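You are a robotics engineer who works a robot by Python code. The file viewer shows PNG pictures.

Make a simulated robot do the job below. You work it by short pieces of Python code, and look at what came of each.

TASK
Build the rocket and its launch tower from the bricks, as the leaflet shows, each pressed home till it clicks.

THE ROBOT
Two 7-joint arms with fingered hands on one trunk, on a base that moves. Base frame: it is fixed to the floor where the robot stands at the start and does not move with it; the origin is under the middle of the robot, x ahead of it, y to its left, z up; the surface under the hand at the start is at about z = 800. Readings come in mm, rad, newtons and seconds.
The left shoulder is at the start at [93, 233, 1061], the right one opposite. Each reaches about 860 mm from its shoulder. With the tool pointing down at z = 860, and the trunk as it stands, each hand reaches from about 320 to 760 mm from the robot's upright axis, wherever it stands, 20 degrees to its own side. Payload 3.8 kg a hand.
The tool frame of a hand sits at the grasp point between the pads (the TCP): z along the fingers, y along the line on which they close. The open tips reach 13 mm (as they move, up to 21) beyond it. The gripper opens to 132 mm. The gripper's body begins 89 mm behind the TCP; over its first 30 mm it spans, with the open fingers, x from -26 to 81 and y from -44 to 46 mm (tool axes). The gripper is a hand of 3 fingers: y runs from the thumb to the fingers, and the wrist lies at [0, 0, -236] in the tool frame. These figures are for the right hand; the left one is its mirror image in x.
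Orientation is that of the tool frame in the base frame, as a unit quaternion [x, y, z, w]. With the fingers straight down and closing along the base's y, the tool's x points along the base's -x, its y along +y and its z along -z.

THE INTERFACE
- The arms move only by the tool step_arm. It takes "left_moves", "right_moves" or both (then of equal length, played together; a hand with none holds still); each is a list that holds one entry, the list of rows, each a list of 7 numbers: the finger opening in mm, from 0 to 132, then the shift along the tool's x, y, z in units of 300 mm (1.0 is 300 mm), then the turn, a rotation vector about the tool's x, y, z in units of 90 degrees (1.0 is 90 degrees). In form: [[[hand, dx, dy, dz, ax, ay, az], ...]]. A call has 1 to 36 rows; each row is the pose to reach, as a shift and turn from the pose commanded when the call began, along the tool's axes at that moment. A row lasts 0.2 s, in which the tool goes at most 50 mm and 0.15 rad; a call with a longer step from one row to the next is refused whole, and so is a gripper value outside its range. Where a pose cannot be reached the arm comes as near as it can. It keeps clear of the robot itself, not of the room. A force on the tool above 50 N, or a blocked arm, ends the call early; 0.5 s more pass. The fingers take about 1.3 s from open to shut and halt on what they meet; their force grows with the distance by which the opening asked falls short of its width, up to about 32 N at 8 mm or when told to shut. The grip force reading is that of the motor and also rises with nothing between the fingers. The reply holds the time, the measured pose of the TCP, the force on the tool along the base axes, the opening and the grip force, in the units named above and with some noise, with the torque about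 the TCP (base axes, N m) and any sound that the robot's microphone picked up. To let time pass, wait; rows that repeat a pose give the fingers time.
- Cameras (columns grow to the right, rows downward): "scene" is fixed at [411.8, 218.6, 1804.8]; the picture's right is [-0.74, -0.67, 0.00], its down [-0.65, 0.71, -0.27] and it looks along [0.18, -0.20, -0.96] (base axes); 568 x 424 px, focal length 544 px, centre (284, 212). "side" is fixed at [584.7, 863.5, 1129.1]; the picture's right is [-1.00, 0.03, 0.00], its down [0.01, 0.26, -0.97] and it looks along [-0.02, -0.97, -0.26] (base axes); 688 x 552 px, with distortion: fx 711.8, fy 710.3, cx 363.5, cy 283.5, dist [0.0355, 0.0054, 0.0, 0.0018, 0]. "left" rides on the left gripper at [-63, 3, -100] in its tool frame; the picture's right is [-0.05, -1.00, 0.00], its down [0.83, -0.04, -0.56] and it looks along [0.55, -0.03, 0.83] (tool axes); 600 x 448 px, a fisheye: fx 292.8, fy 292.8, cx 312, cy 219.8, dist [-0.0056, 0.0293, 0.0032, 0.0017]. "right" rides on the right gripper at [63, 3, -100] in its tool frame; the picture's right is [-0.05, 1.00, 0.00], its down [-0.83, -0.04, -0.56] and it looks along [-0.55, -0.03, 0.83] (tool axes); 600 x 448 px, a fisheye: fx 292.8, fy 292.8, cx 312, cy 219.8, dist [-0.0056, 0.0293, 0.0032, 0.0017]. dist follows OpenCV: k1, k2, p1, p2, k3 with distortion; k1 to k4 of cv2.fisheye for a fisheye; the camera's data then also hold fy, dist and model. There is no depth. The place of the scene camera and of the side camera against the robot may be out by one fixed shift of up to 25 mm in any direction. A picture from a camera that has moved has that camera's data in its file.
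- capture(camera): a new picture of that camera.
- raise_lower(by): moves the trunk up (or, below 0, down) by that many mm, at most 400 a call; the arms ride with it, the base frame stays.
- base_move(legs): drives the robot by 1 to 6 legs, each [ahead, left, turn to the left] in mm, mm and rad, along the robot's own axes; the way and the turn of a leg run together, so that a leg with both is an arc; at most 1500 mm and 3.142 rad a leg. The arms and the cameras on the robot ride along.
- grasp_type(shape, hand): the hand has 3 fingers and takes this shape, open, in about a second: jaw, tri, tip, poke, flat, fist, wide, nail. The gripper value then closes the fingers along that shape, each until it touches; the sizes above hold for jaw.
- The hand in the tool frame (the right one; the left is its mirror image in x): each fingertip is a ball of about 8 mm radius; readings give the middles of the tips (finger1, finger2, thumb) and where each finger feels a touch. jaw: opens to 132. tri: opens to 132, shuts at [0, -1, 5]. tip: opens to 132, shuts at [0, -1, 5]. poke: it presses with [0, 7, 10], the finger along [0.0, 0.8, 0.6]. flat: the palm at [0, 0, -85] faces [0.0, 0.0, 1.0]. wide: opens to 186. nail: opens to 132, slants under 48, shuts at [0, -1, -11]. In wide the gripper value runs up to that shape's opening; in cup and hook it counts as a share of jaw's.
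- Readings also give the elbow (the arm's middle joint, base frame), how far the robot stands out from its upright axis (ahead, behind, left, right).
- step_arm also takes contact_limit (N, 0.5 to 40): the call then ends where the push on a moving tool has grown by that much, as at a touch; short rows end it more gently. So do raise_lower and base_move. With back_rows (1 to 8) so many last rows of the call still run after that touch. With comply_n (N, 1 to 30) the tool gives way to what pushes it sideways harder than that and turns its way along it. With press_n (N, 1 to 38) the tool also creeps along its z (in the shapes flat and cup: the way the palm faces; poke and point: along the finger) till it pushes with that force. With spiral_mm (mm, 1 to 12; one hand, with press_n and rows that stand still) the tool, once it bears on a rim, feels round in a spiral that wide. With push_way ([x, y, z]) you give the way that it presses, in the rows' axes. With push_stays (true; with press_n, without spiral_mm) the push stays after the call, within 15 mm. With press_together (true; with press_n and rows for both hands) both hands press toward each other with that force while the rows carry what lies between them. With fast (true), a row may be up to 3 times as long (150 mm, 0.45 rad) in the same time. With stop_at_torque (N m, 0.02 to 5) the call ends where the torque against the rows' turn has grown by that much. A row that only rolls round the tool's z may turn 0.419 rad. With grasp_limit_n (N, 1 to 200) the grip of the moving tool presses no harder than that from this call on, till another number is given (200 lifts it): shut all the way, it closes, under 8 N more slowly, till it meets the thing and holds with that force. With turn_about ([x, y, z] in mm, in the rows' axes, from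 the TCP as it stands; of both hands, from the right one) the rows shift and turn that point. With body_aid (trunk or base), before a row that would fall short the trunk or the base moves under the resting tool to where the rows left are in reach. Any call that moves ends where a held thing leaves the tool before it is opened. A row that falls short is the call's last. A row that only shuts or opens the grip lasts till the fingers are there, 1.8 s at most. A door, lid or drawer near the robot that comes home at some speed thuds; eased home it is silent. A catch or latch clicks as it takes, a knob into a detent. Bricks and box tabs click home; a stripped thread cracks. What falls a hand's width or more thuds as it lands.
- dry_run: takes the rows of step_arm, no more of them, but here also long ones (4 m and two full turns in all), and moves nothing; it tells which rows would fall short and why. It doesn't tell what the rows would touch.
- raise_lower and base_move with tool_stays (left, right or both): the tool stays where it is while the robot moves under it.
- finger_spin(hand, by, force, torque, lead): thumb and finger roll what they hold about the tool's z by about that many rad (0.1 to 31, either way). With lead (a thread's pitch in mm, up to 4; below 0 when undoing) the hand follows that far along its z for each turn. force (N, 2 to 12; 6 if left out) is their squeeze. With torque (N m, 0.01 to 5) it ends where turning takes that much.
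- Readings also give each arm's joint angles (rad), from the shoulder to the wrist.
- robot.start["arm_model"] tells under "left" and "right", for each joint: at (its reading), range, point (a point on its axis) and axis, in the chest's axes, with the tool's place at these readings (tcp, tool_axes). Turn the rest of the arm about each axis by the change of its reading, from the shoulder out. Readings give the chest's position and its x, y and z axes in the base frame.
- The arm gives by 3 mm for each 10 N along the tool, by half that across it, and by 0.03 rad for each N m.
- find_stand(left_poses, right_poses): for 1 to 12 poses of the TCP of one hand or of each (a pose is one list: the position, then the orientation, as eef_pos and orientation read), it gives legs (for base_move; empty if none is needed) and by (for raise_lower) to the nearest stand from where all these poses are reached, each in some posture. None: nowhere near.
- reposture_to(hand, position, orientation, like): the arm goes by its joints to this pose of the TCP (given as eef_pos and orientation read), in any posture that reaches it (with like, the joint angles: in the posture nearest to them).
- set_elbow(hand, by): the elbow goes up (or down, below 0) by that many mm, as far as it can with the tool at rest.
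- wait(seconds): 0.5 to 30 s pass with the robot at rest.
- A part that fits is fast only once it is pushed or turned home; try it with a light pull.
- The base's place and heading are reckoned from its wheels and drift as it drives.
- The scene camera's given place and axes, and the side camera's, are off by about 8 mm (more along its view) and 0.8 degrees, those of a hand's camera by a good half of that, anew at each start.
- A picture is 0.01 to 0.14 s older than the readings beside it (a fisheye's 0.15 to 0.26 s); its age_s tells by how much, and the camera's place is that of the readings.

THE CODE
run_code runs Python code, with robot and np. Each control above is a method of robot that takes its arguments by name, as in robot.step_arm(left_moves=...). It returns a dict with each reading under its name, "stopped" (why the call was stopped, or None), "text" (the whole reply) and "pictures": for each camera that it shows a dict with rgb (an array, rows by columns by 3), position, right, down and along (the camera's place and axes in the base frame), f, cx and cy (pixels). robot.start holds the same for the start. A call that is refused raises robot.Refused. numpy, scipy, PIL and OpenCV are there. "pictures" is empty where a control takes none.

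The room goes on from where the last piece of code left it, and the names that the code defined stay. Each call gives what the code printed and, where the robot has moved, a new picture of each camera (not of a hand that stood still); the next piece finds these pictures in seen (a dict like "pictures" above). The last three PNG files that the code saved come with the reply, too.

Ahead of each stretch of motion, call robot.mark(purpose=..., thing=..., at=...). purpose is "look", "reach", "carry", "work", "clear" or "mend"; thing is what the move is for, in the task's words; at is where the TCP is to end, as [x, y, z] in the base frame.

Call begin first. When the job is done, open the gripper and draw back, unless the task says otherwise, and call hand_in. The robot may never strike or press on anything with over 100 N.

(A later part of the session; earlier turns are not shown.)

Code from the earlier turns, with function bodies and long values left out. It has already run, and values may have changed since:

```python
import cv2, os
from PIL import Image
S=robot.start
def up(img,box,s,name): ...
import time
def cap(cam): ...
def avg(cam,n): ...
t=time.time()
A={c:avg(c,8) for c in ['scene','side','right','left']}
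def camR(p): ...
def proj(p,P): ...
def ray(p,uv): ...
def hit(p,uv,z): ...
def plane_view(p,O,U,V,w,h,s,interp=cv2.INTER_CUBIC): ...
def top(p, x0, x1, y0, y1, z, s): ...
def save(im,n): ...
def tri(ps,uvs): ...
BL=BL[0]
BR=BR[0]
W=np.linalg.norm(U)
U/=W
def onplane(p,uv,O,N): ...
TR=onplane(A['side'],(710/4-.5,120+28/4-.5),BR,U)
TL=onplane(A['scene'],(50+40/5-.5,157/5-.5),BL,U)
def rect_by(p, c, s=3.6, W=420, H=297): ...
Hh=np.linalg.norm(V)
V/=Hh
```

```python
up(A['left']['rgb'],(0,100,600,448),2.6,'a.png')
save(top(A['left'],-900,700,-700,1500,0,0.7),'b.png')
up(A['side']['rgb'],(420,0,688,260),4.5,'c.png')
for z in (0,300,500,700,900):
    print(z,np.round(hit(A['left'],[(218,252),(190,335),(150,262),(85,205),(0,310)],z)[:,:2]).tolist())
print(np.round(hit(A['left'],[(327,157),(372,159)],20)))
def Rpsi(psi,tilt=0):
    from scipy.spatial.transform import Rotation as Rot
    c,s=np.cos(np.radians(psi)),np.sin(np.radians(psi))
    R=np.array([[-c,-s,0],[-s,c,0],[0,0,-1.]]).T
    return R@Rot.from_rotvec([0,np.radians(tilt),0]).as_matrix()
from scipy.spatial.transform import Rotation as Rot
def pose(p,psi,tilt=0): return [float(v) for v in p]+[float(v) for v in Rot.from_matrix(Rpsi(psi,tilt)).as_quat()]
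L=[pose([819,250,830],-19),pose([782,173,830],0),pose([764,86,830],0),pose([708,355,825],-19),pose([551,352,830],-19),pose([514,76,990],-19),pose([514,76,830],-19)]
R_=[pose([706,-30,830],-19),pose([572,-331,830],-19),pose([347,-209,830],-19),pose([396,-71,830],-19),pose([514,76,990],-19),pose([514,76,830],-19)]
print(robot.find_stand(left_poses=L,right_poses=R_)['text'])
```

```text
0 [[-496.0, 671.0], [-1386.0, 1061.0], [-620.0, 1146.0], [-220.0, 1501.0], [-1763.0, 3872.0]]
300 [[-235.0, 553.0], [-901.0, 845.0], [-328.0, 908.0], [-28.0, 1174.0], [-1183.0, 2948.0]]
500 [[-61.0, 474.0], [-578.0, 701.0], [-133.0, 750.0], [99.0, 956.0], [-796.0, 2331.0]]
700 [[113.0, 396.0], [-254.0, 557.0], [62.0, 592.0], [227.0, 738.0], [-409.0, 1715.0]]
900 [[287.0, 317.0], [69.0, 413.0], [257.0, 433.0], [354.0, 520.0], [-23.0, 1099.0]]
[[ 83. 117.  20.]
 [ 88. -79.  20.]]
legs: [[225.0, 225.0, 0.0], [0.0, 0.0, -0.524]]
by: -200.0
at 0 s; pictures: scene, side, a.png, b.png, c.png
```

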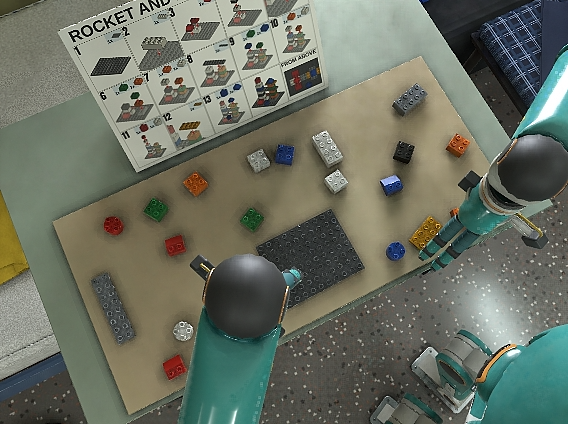

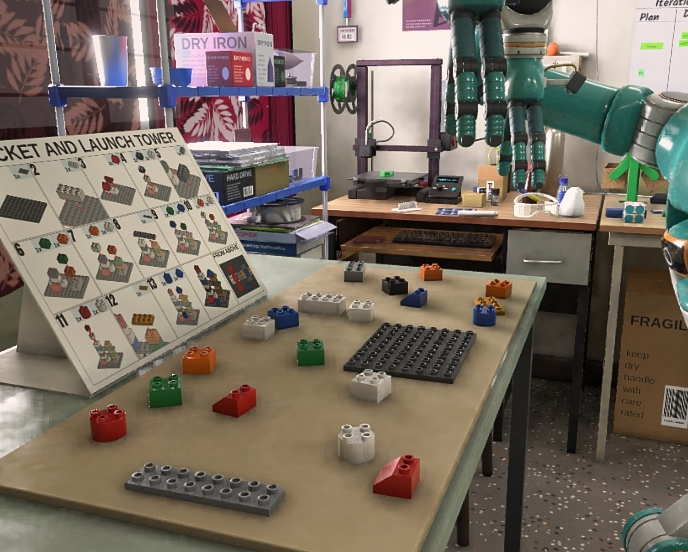

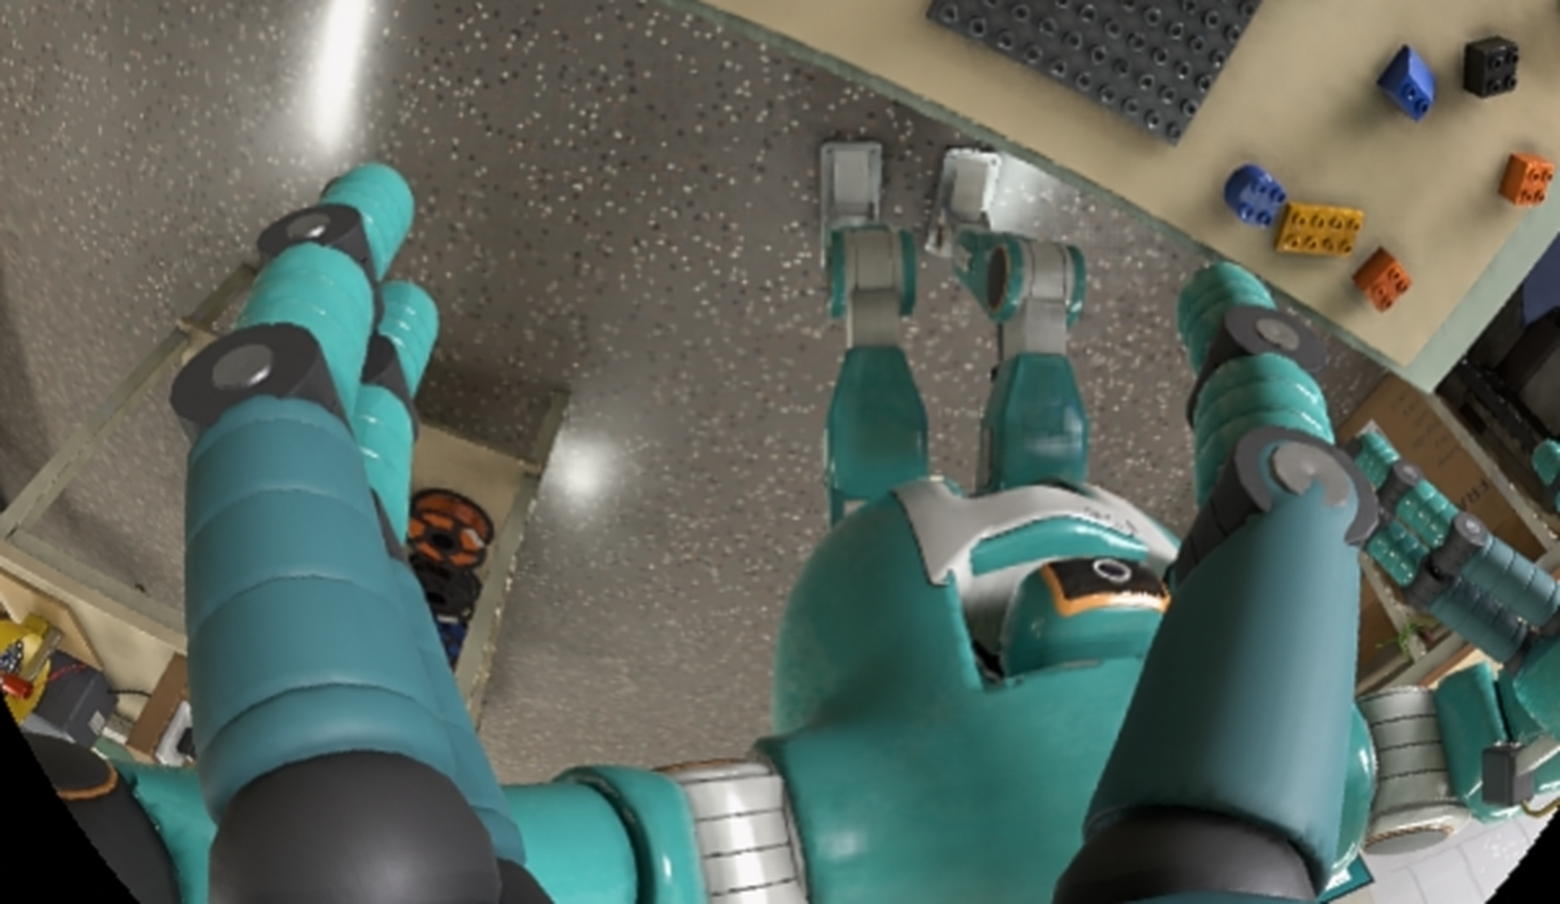

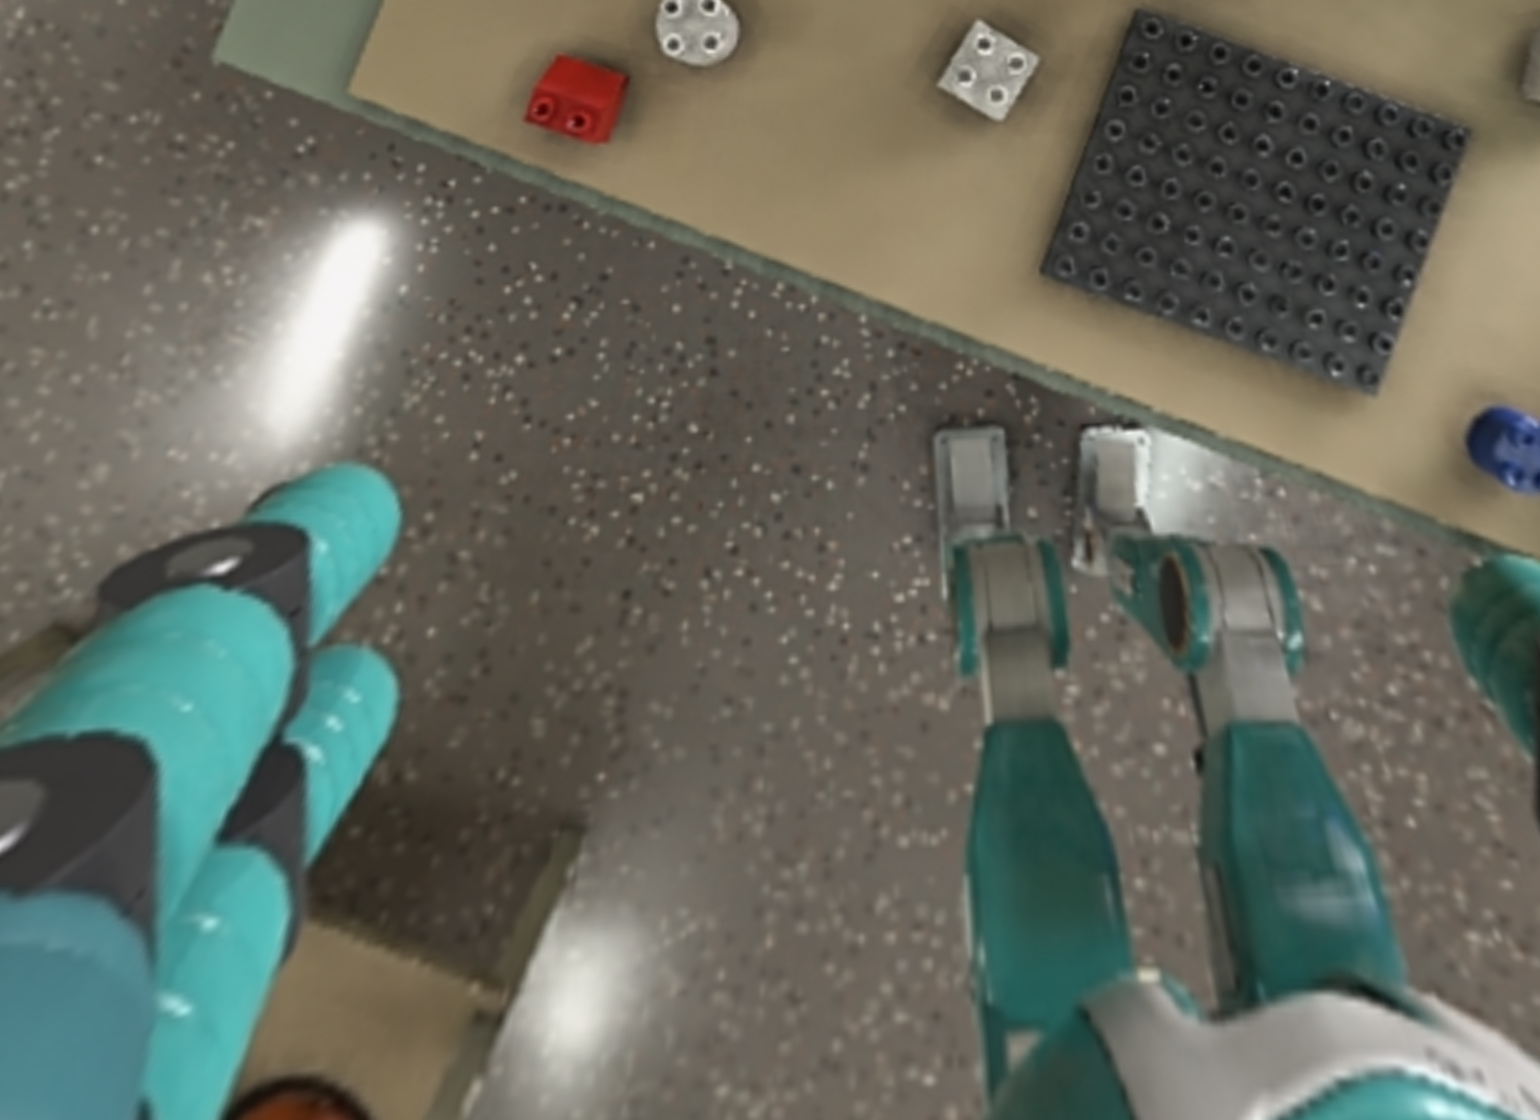

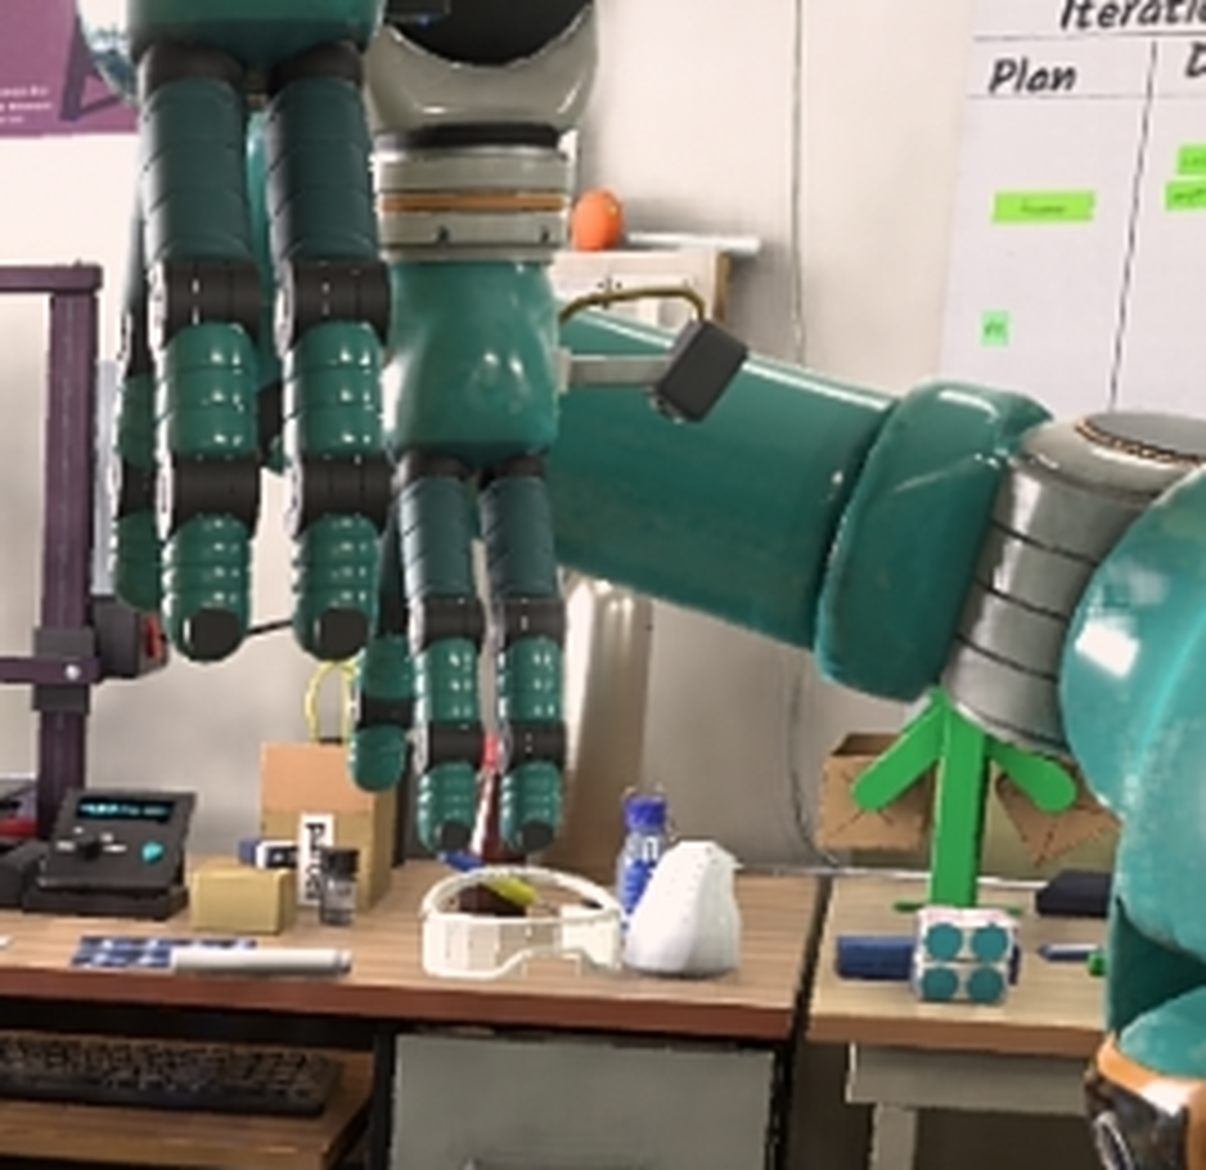

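```python
from scipy.optimize import least_squares
AM=S['arm_model']
def fk(h,q,elb=False):
    m=AM[h]; R=np.eye(3); t=np.zeros(3); el=None
    for i in range(7):
        ax=np.array(m['axis'][i]); ax/=np.linalg.norm(ax); pt=np.array(m['point'][i])
        if i==3: el=R@pt+t
        Ri=Rot.from_rotvec(ax*(q[i]-m['at'][i])).as_matrix()
        t=R@(pt-Ri@pt)+t; R=R@Ri
    out=(R@np.array(m['tcp'])+t, R@np.array(m['tool_axes']).T)
    return out+(el,) if elb else out
C0=np.array(S['chest position']); CR0=np.array(S['chest axes']).T
for h in ('left','right'):
    p,R=fk(h,S[h+'_joint angles']); print(CR0@p+C0,np.round(CR0@R,3))
def Rz(d): return Rot.from_euler('z',d,degrees=True).as_matrix()
def ik(h,p,R,C,CR,q0):
    pc=CR.T@(np.array(p)-C); Rc=CR.T@R; rg=np.array(AM[h]['range']); qa=np.array(AM[h]['at'])
    def f(q):
        a,b=fk(h,q); return np.r_[(a-pc),200*Rot.from_matrix(b@Rc.T).as_rotvec(),0.3*(q-qa)[:6]]
    r=least_squares(f,np.clip(q0,rg[:,0]+1e-3,rg[:,1]-1e-3),bounds=(rg[:,0],rg[:,1]),max_nfev=60)
    return r.x,np.linalg.norm(r.fun[:6])
def test(st,items):
    C=np.array([st[0],st[1],0])+Rz(st[2])@C0; CR=Rz(st[2])@CR0
    for n,h,p,psi in items:
        q0=np.array(AM[h]['at']); q0[6]+=np.radians(psi-st[2])*(1 if h=='left' else -1)
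        q,e=ik(h,p,Rpsi(psi),C,CR,q0); print(f'{n:10s}{h:6s}{psi:5.0f} err {e:5.1f}',np.round(q,2))
items=[('redround','left',[819,250,830],-5),('greenA','left',[782,173,830],10),('orangeA','left',[764,86,830],-3),('grayplate','left',[708,355,825],-19),
('slopeB','left',[551,352,830],-17),('slopeB','left',[551,352,830],163),('slopeB','left',[551,352,830],-197),('slopeA','left',[706,197,830],-29),('slopeA','left',[706,197,830],151),
('rocketlo','left',[514,76,835],-19),('rocketlo','left',[514,76,835],161),('rocketlo','left',[514,76,835],-199),('rockethi','left',[514,76,1020],-19),('bridge','left',[500,30,930],71),('bridge','left',[500,30,930],-109),
('whiteB','right',[706,-30,830],-13),('gray24','right',[572,-331,830],-95),('gray24','right',[572,-331,830],-5),('orangeC','right',[347,-209,830],-32),('blueround','right',[396,-71,830],-13),('yellow','right',[375,-136,830],-89),
('rocketlo','right',[514,76,835],71),('rocketlo','right',[514,76,835],-109),('rockethi','right',[514,76,1000],-19),('tower','right',[488,0,1000],-109),('tower','right',[488,0,1000],71)]
test((125,170,-19),items)
```

```text
[ 478.28676112  199.40290424 1088.73508065] [[-1.    -0.002 -0.001]
 [-0.002  1.     0.   ]
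 [ 0.001  0.    -1.   ]]
[ 355.242441   -114.05810364 1011.35900565] [[-1.     0.002 -0.001]
 [ 0.002  1.     0.001]
 [ 0.001  0.001 -1.   ]]
redround  left     -5 err   0.0 [ 1.91  1.15 -1.33  1.23 -1.48  1.53 -0.81]
greenA    left     10 err   0.0 [ 1.95  1.04 -1.33  1.32 -1.49  1.54 -0.35]
orangeA   left     -3 err   0.0 [ 2.01  0.82 -1.35  1.19 -1.5   1.55 -0.48]
grayplate left    -19 err   0.0 [ 1.84  1.64 -1.39  1.86 -1.42  1.39 -0.93]
slopeB    left    -17 err   0.0 [ 1.92  1.89 -1.46  2.47 -1.45  1.32 -0.53]
slopeB    left    163 err   0.0 [ 1.92  1.89 -1.46  2.47 -1.45  1.32  2.61]
slopeB    left   -197 err  77.2 [ 1.24  1.33 -0.5   2.51 -1.52  2.01 -3.  ]
slopeA    left    -29 err   0.0 [ 1.9   1.22 -1.3   1.73 -1.49  1.52 -0.8 ]
slopeA    left    151 err   0.0 [ 1.9   1.22 -1.3   1.73 -1.49  1.52  2.34]
rocketlo  left    -19 err   0.0 [ 2.02  0.87 -1.31  2.09 -1.5   1.53  0.1 ]
rocketlo  left    161 err   0.0 [ 2.78  0.73 -2.21  2.09 -1.04  0.79  3.  ]
rocketlo  left   -199 err   4.2 [ 1.9   0.82 -1.16  2.1  -1.57  1.67 -3.  ]
rockethi  left    -19 err   0.0 [ 2.32  0.9  -1.09  1.89 -1.13  1.81  0.04]
bridge    left     71 err   0.0 [ 2.2   0.74 -1.18  1.92 -1.32  1.68  1.69]
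bridge    left   -109 err   0.0 [ 2.2   0.74 -1.18  1.92 -1.32  1.68 -1.45]
whiteB    right   -13 err   0.0 [ 2.02  0.49 -1.21  1.01  1.5  -1.63 -0.72]
gray24    right   -95 err   0.0 [ 1.77  1.3  -1.16  1.47  1.62 -1.57  0.34]
gray24    right    -5 err   0.0 [ 1.77  1.3  -1.16  1.47  1.62 -1.57 -1.23]
orangeC   right   -32 err   0.0 [ 1.36  1.79 -0.81  2.51  1.7  -1.41 -0.2 ]
blueround right   -13 err   0.0 [ 1.75  1.16 -1.07  2.47  1.62 -1.63  0.04]
yellow    right   -89 err   0.0 [ 1.38  1.33 -0.67  2.51  1.63 -1.75  1.14]
rocketlo  right    71 err   0.0 [ 2.    0.6  -1.23  1.9   1.58 -1.64 -1.41]
rocketlo  right  -109 err   0.0 [ 2.    0.6  -1.23  1.9   1.58 -1.64  1.73]
rockethi  right   -19 err   0.0 [ 2.28  0.64 -1.06  1.74  1.89 -1.83  0.12]
tower     right  -109 err   0.0 [ 2.2   0.87 -0.99  1.93  1.94 -1.86  1.65]
tower     right    71 err   0.0 [ 2.2   0.87 -0.99  1.93  1.94 -1.86 -1.49]
at 0 s; pictures: none, as the robot has not moved
```

```python
test((90,175,-19),items)
```

```text
redround  left     -5 err   0.0 [ 1.94  1.04 -1.35  0.98 -1.47  1.54 -0.95]
greenA    left     10 err   0.0 [ 1.97  0.95 -1.35  1.09 -1.49  1.55 -0.48]
orangeA   left     -3 err   0.0 [ 2.03  0.73 -1.37  0.94 -1.49  1.55 -0.64]
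grayplate left    -19 err   0.0 [ 1.83  1.55 -1.36  1.7  -1.42  1.42 -1.  ]
slopeB    left    -17 err   0.0 [ 1.9   1.83 -1.44  2.34 -1.44  1.34 -0.59]
slopeB    left    163 err   0.0 [ 1.9   1.83 -1.44  2.34 -1.44  1.34  2.55]
slopeB    left   -197 err  74.7 [ 2.81  1.41 -2.57  2.51 -1.8   1.07 -3.  ]
slopeA    left    -29 err   0.0 [ 1.91  1.16 -1.31  1.57 -1.49  1.53 -0.9 ]
slopeA    left    151 err   0.0 [ 1.91  1.16 -1.31  1.57 -1.49  1.53  2.24]
rocketlo  left    -19 err   0.0 [ 2.04  0.89 -1.34  1.99 -1.49  1.51 -0.02]
rocketlo  left    161 err   0.0 [ 2.56  0.84 -1.99  1.99 -1.19  1.02  3.  ]
rocketlo  left   -199 err  21.2 [ 2.    0.86 -1.29  2.05 -1.57  1.57 -3.  ]
rockethi  left    -19 err   0.0 [ 2.31  0.9  -1.12  1.79 -1.17  1.82 -0.08]
bridge    left     71 err   0.0 [ 2.19  0.76 -1.2   1.82 -1.34  1.69  1.57]
bridge    left   -109 err   0.0 [ 2.19  0.76 -1.2   1.82 -1.34  1.69 -1.57]
whiteB    right   -13 err   0.0 [ 2.1   0.36 -1.33  0.67  1.6  -1.58 -0.92]
gray24    right   -95 err   0.0 [ 1.82  1.19 -1.19  1.28  1.6  -1.58  0.26]
gray24    right    -5 err   0.0 [ 1.82  1.19 -1.19  1.28  1.6  -1.58 -1.31]
orangeC   right   -32 err   0.0 [ 1.67  1.71 -1.14  2.41  1.69 -1.41 -0.22]
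blueround right   -13 err   0.0 [ 1.77  1.14 -1.09  2.35  1.61 -1.63 -0.06]
yellow    right   -89 err   0.0 [ 1.69  1.4  -1.06  2.4   1.64 -1.56  1.06]
rocketlo  right    71 err   0.0 [ 2.01  0.58 -1.24  1.77  1.58 -1.63 -1.52]
rocketlo  right  -109 err   0.0 [ 2.01  0.59 -1.24  1.77  1.58 -1.63  1.62]
rockethi  right   -19 err   0.0 [ 2.29  0.61 -1.09  1.61  1.85 -1.84  0.  ]
tower     right  -109 err   0.0 [ 2.21  0.84 -1.03  1.81  1.89 -1.86  1.54]
tower     right    71 err   0.0 [ 2.21  0.84 -1.03  1.8   1.89 -1.86 -1.6 ]
at 0 s; pictures: none, as the robot has not moved
```

```python
robot.mark(purpose="reach",thing="bricks and base plate",at=[394,-59,1011])
r=robot.base_move(legs=[[69,181,-0.332]])
print(r['text'])
c=robot.capture(camera='right'); print(c.keys()); print(c['text'])
```

```text
clock: 2.1
left_eef_pos: [615.2, 201.9, 1087.8]
left_orientation: [0.165, 0.986, 0.0, -0.002]
left_ft_force: [-0.3, 0.0, 0.0]
left_moment: [0.01, 0.01, -0.01]
left_finger_gap: 131.9
left_grasp_force: 0.0
left_shape: jaw
left_fingertips: [[-12.6, 75.1, 5.2], [11.7, 73.6, 5.8], [-0.1, -74.8, 3.9]]
left_joint angles: [2.347, 1.232, -1.112, 1.635, -1.14, 2.011, -0.503]
left_elbow: [541.9, 455.9, 1186.0]
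right_eef_pos: [396.7, -54.2, 1011.5]
right_orientation: [0.166, 0.986, 0.001, 0.0]
right_ft_force: [-0.3, -0.2, -0.8]
right_moment: [-0.03, -0.02, -0.02]
right_finger_gap: 132.0
right_grasp_force: 0.1
right_shape: jaw
right_fingertips: [[11.8, 74.0, 5.4], [-11.6, 74.3, 4.9], [0.0, -74.9, 4.5]]
right_joint angles: [2.155, 1.094, -0.874, 2.162, 2.086, -1.874, 0.117]
right_elbow: [308.6, -320.4, 1144.1]
trunk travel left (down, up): [-350.0, 132.0]
robot x, y, heading: [99.4, 169.2, -0.332]
stands out: [565.0, 280.0, 491.0, 464.0]
chest position: [143.6, 151.8, 1048.6]
chest axes: [[0.826, -0.285, -0.4863], [0.3256, 0.9455, -0.0011], [0.4601, -0.1574, 0.8738]]
dict_keys(['stopped', 'text', 'taken', 'pictures'])
taken
at 2 s; pictures: scene, right, left, side
```

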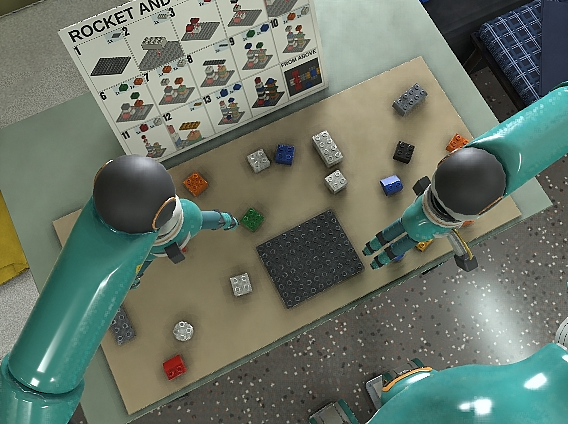

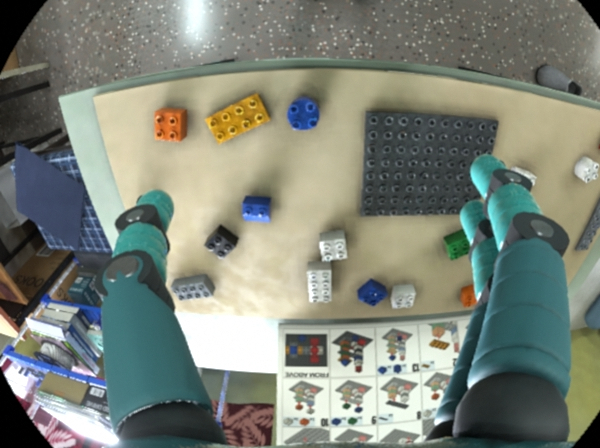

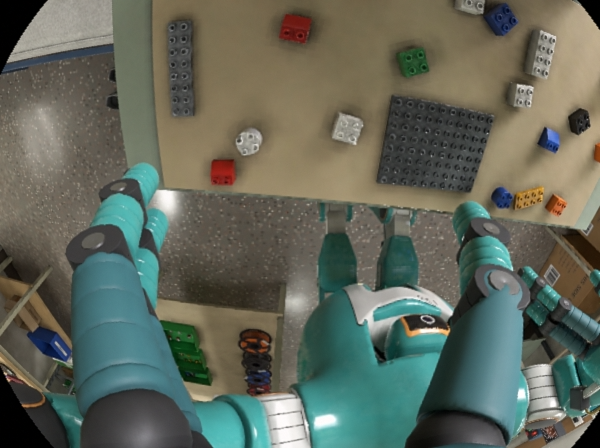

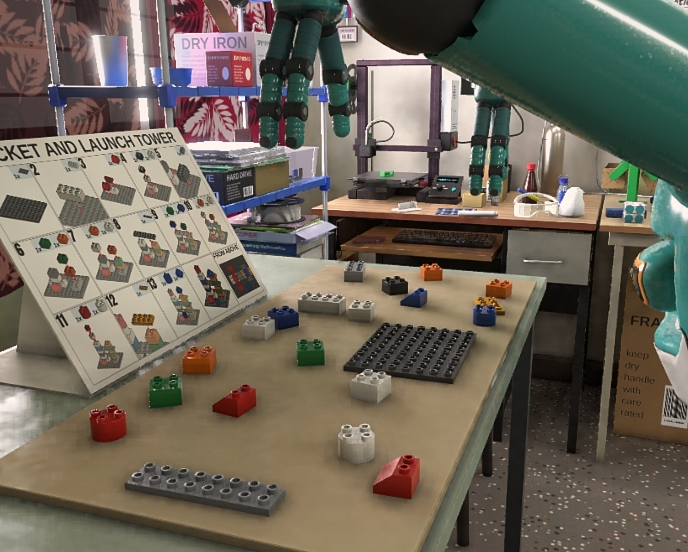

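```python
last=r
B={c:avg(c,5) for c in ['scene','side','right','left']}
for i in range(4):
    p=cap('right'); print(p['position'],p['along'],p['right'])
src='''
import numpy as np, cv2
from scipy.ndimage import map_coordinates, gaussian_filter
from scipy.spatial.transform import Rotation as Rot
PITCH=16.0; HB=19.2; HP=9.6; SR=4.7; SH=4.5; SI=3.1
class Model:
    def __init__(s,kind,nx=2,ny=2,h=HB,lip=4.0):
        s.kind=kind; s.nx=nx; s.ny=ny; s.h=h
        a=nx*PITCH/2-.1; b=ny*PITCH/2-.1; s.a=a; s.b=b
        s.studs=np.array([[(i-(nx-1)/2)*PITCH,(j-(ny-1)/2)*PITCH] for i in range(nx) for j in range(ny)])
        if kind=='slope':
            s.studs=s.studs[s.studs[:,0]<0]; prof=[(-a,0),(a,0),(a,lip),(0,h),(-a,h)]
        else: prof=[(-a,0),(a,0),(a,h),(-a,h)]
        s.planes=[(np.array([0,1.,0]),b),(np.array([0,-1.,0]),b)]
        n=len(prof); E=[]
        for i in range(n):
            p,q=np.array(prof[i]),np.array(prof[(i+1)%n]); d=q-p; nn=np.array([d[1],0,-d[0]]); nn=nn/np.linalg.norm(nn)
            s.planes.append((nn,nn[0]*p[0]+nn[2]*p[1]))
        for i in range(n):
            p,q=prof[i],prof[(i+1)%n]; ni=s.planes[2+i][0]; nprev=s.planes[2+(i-1)%n][0]
            E.append(([p[0],b,p[1]],[q[0],b,q[1]],ni,s.planes[0][0]))
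            E.append(([p[0],-b,p[1]],[q[0],-b,q[1]],ni,s.planes[1][0]))
            E.append(([p[0],-b,p[1]],[p[0],b,p[1]],ni,nprev))
        s.E=E
    def blocked(s,P,c,studs=True):
        # P local points, c local camera; True if the segment P->c passes through the solid
        D=c-P; L=np.linalg.norm(D,axis=1); D=D/L[:,None]; out=np.zeros(len(P),bool)
        def cyl(cx,cy,r,z0,z1):
            ox=P[:,0]-cx; oy=P[:,1]-cy; A=D[:,0]**2+D[:,1]**2+1e-12; Bq=ox*D[:,0]+oy*D[:,1]; C=ox*ox+oy*oy-r*r
            dis=Bq*Bq-A*C; ok=dis>0; sq=np.sqrt(np.maximum(dis,0)); t0=(-Bq-sq)/A; t1=(-Bq+sq)/A
            dz=np.where(abs(D[:,2])<1e-9,1e-9,D[:,2]); ta=(z0-P[:,2])/dz; tb=(z1-P[:,2])/dz
            lo=np.maximum(np.maximum(t0,np.minimum(ta,tb)),0); hi=np.minimum(np.minimum(t1,np.maximum(ta,tb)),L)
            return ok&(hi-lo>0.3)
        if s.kind=='round': out|=cyl(0,0,s.a-.15,.1,s.h-.1)
        else:
            lo=np.zeros(len(P)); hi=L.copy()
            for n,d in s.planes:
                den=D@n; den=np.where(abs(den)<1e-9,1e-9,den); t=(d-.1-P@n)/den
                hi=np.where(den>0,np.minimum(hi,t),hi); lo=np.where(den<0,np.maximum(lo,t),lo)
            out|=hi-lo>0.3
        if studs:
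            for x,y in s.studs: out|=cyl(x,y,SR-.1,s.h,s.h+SH-.15)
        return out
    def samples(s,c,step=2.0,studs=True):
        # points, tangents, class (0 silhouette,1 crease,2 stud outer,3 stud inner,4 bottom silhouette)
        P=[];T=[];K=[]
        if s.kind=='round':
            n=int(2*np.pi*s.a/step); an=np.arange(n)*2*np.pi/n; u=np.stack([np.cos(an),np.sin(an),0*an],1); tt=np.stack([-u[:,1],u[:,0],0*an],1)
            for z in (0,s.h):
                p=u*s.a+[0,0,z]; f=np.sum((c-p)*u,1)>0
                if z==0: P+=list(p[f]);T+=list(tt[f]);K+=[4]*f.sum()
                else: P+=list(p);T+=list(tt);K+=list(f.astype(int))
            d=np.hypot(c[0],c[1])
            if d>s.a+1:
                for sg in (1,-1):
                    an=np.arctan2(c[1],c[0])+sg*np.arccos(s.a/d)
                    for z in np.arange(1.5,s.h-1,step): P.append([s.a*np.cos(an),s.a*np.sin(an),z]);T.append([0,0,1]);K.append(0)
        else:
            for p,q,n1,n2 in s.E:
                p=np.array(p,float);q=np.array(q,float); v1=(c-p)@n1>0; v2=(c-p)@n2>0
                if not(v1 or v2): continue
                L=np.linalg.norm(q-p); n=max(1,int((L-2)/step)); t=(q-p)/L
                k=1 if (v1 and v2) else (4 if p[2]==0 and q[2]==0 else 0)
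                for i in range(n): P.append(p+t*(1+(L-2)*(i+.5)/n));T.append(t);K.append(k)
        if studs:
            for x,y in s.studs:
                for r,k,n in ((SR,2,12),(SI,3,8)):
                    for an in np.arange(n)*2*np.pi/n:
                        P.append([x+r*np.cos(an),y+r*np.sin(an),s.h+SH]);T.append([-np.sin(an),np.cos(an),0]);K.append(k)
        P=np.array(P,float);T=np.array(T,float);K=np.array(K)
        v=~s.blocked(P,c)
        return P[v],T[v],K[v]
'''
exec(src)
MOD={'b22':Model('box'),'b24':Model('box',4,2),'slope':Model('slope'),'round':Model('round'),'p24':Model('box',4,2,HP),'p28':Model('box',8,2,HP),'base':Model('box',10,8,4.8)}
ZT=808.
PT={ 'base':['base',504,46,-109],'redround':['round',817,250,-5],'greenA':['b22',781,173,10],'orangeA':['b22',762,86,-3],'slopeA':['slope',705,197,-29.5],'grayplate':['p28',707,355,-18.7],
'whiteround':['round',583,298,4],'slopeB':['slope',550,351,-17],'whiteC':['b22',565,167,-31.5],'greenB':['b22',633,65,4],'whiteB':['b22',704,-28,-13],'blue':['b22',675,-72,34],'white24':['b24',624,-137,-20],
'whiteA':['b22',566,-97,-8],'gray24':['b24',570,-328,-95],'black':['b22',508,-232,23],'blueslope':['slope',484,-164,-22],'orangeB':['b22',439,-315,4],'blueround':['round',396,-69,-13],'yellow':['p24',375,-135,-89],'orangeC':['b22',347,-208,-32]}
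parts={k:dict(m=v[0],p=np.array([v[1],v[2],ZT],float),R=Rz(v[3])) for k,v in PT.items()}
def yaw(R): return np.degrees(np.arctan2(R[1,0],R[0,0]))
def vis_samples(p,part,others=(),step=2.0,studs=True):
    M=MOD[part['m']]; c=np.array(p['position'],float)
    P,T,K=M.samples(part['R'].T@(c-part['p']),step,studs)
    Pw=P@part['R'].T+part['p']; v=np.ones(len(P),bool)
    for o in others:
        if o is part: continue
        v&=~MOD[o['m']].blocked((Pw-o['p'])@o['R'],o['R'].T@(c-o['p']),studs=(o['m']!='base'))
    return P[v],T[v],K[v]
def overlay(p,ps,box=None,s=4,others=None,marg=12,step=1.5,gamma=1.0):
    pts=[]
    for q in ps:
        P,T,K=vis_samples(p,q,ps if others is None else others,step); pts.append((proj(p,P@q['R'].T+q['p']),K))
    if box is None:
        al=np.vstack([a for a,b in pts]); box=[int(al[:,0].min()-marg),int(al[:,1].min()-marg),int(al[:,0].max()+marg),int(al[:,1].max()+marg)]
    h,w=p['rgb'].shape[:2]; x0,y0,x1,y1=max(0,box[0]),max(0,box[1]),min(w,box[2]),min(h,box[3])
    if s>20: s=s/max(x1-x0,y1-y0)
    im=cv2.resize(p['rgb'][y0:y1,x0:x1],None,fx=s,fy=s,interpolation=cv2.INTER_CUBIC)
    if gamma!=1: im=(255*(im/255.)**gamma).astype(np.uint8)
    im=np.ascontiguousarray(im)
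    for uv,K in pts:
        for (u,v),k in zip(uv,K):
            cv2.circle(im,(int(round(((u-x0+.5)*s-.5)*4)),int(round(((v-y0+.5)*s-.5)*4))),4,(255,0,255) if k in(0,4,1) else (0,255,255),-1,cv2.LINE_AA,2)
    return im
save(overlay(B['side'],list(parts.values()),[70,250,540,530],3.3),'a.png')
save(overlay(B['right'],list(parts.values()),[130,80,520,320],4),'b.png')
save(overlay(B['left'],list(parts.values()),[150,0,600,220],3.5),'c.png')
```

```text
[ 338.1  -32.3 1111.8] [ 0.5153 -0.208  -0.8314] [0.3756 0.9268 0.001 ]
[ 338.1  -32.3 1111.8] [ 0.5153 -0.208  -0.8314] [0.3756 0.9268 0.001 ]
[ 338.1  -32.3 1111.8] [ 0.5153 -0.208  -0.8314] [0.3756 0.9268 0.001 ]
[ 338.1  -32.3 1111.8] [ 0.5153 -0.208  -0.8314] [0.3756 0.9268 0.001 ]
at 2 s; pictures: a.png, b.png, c.png
```

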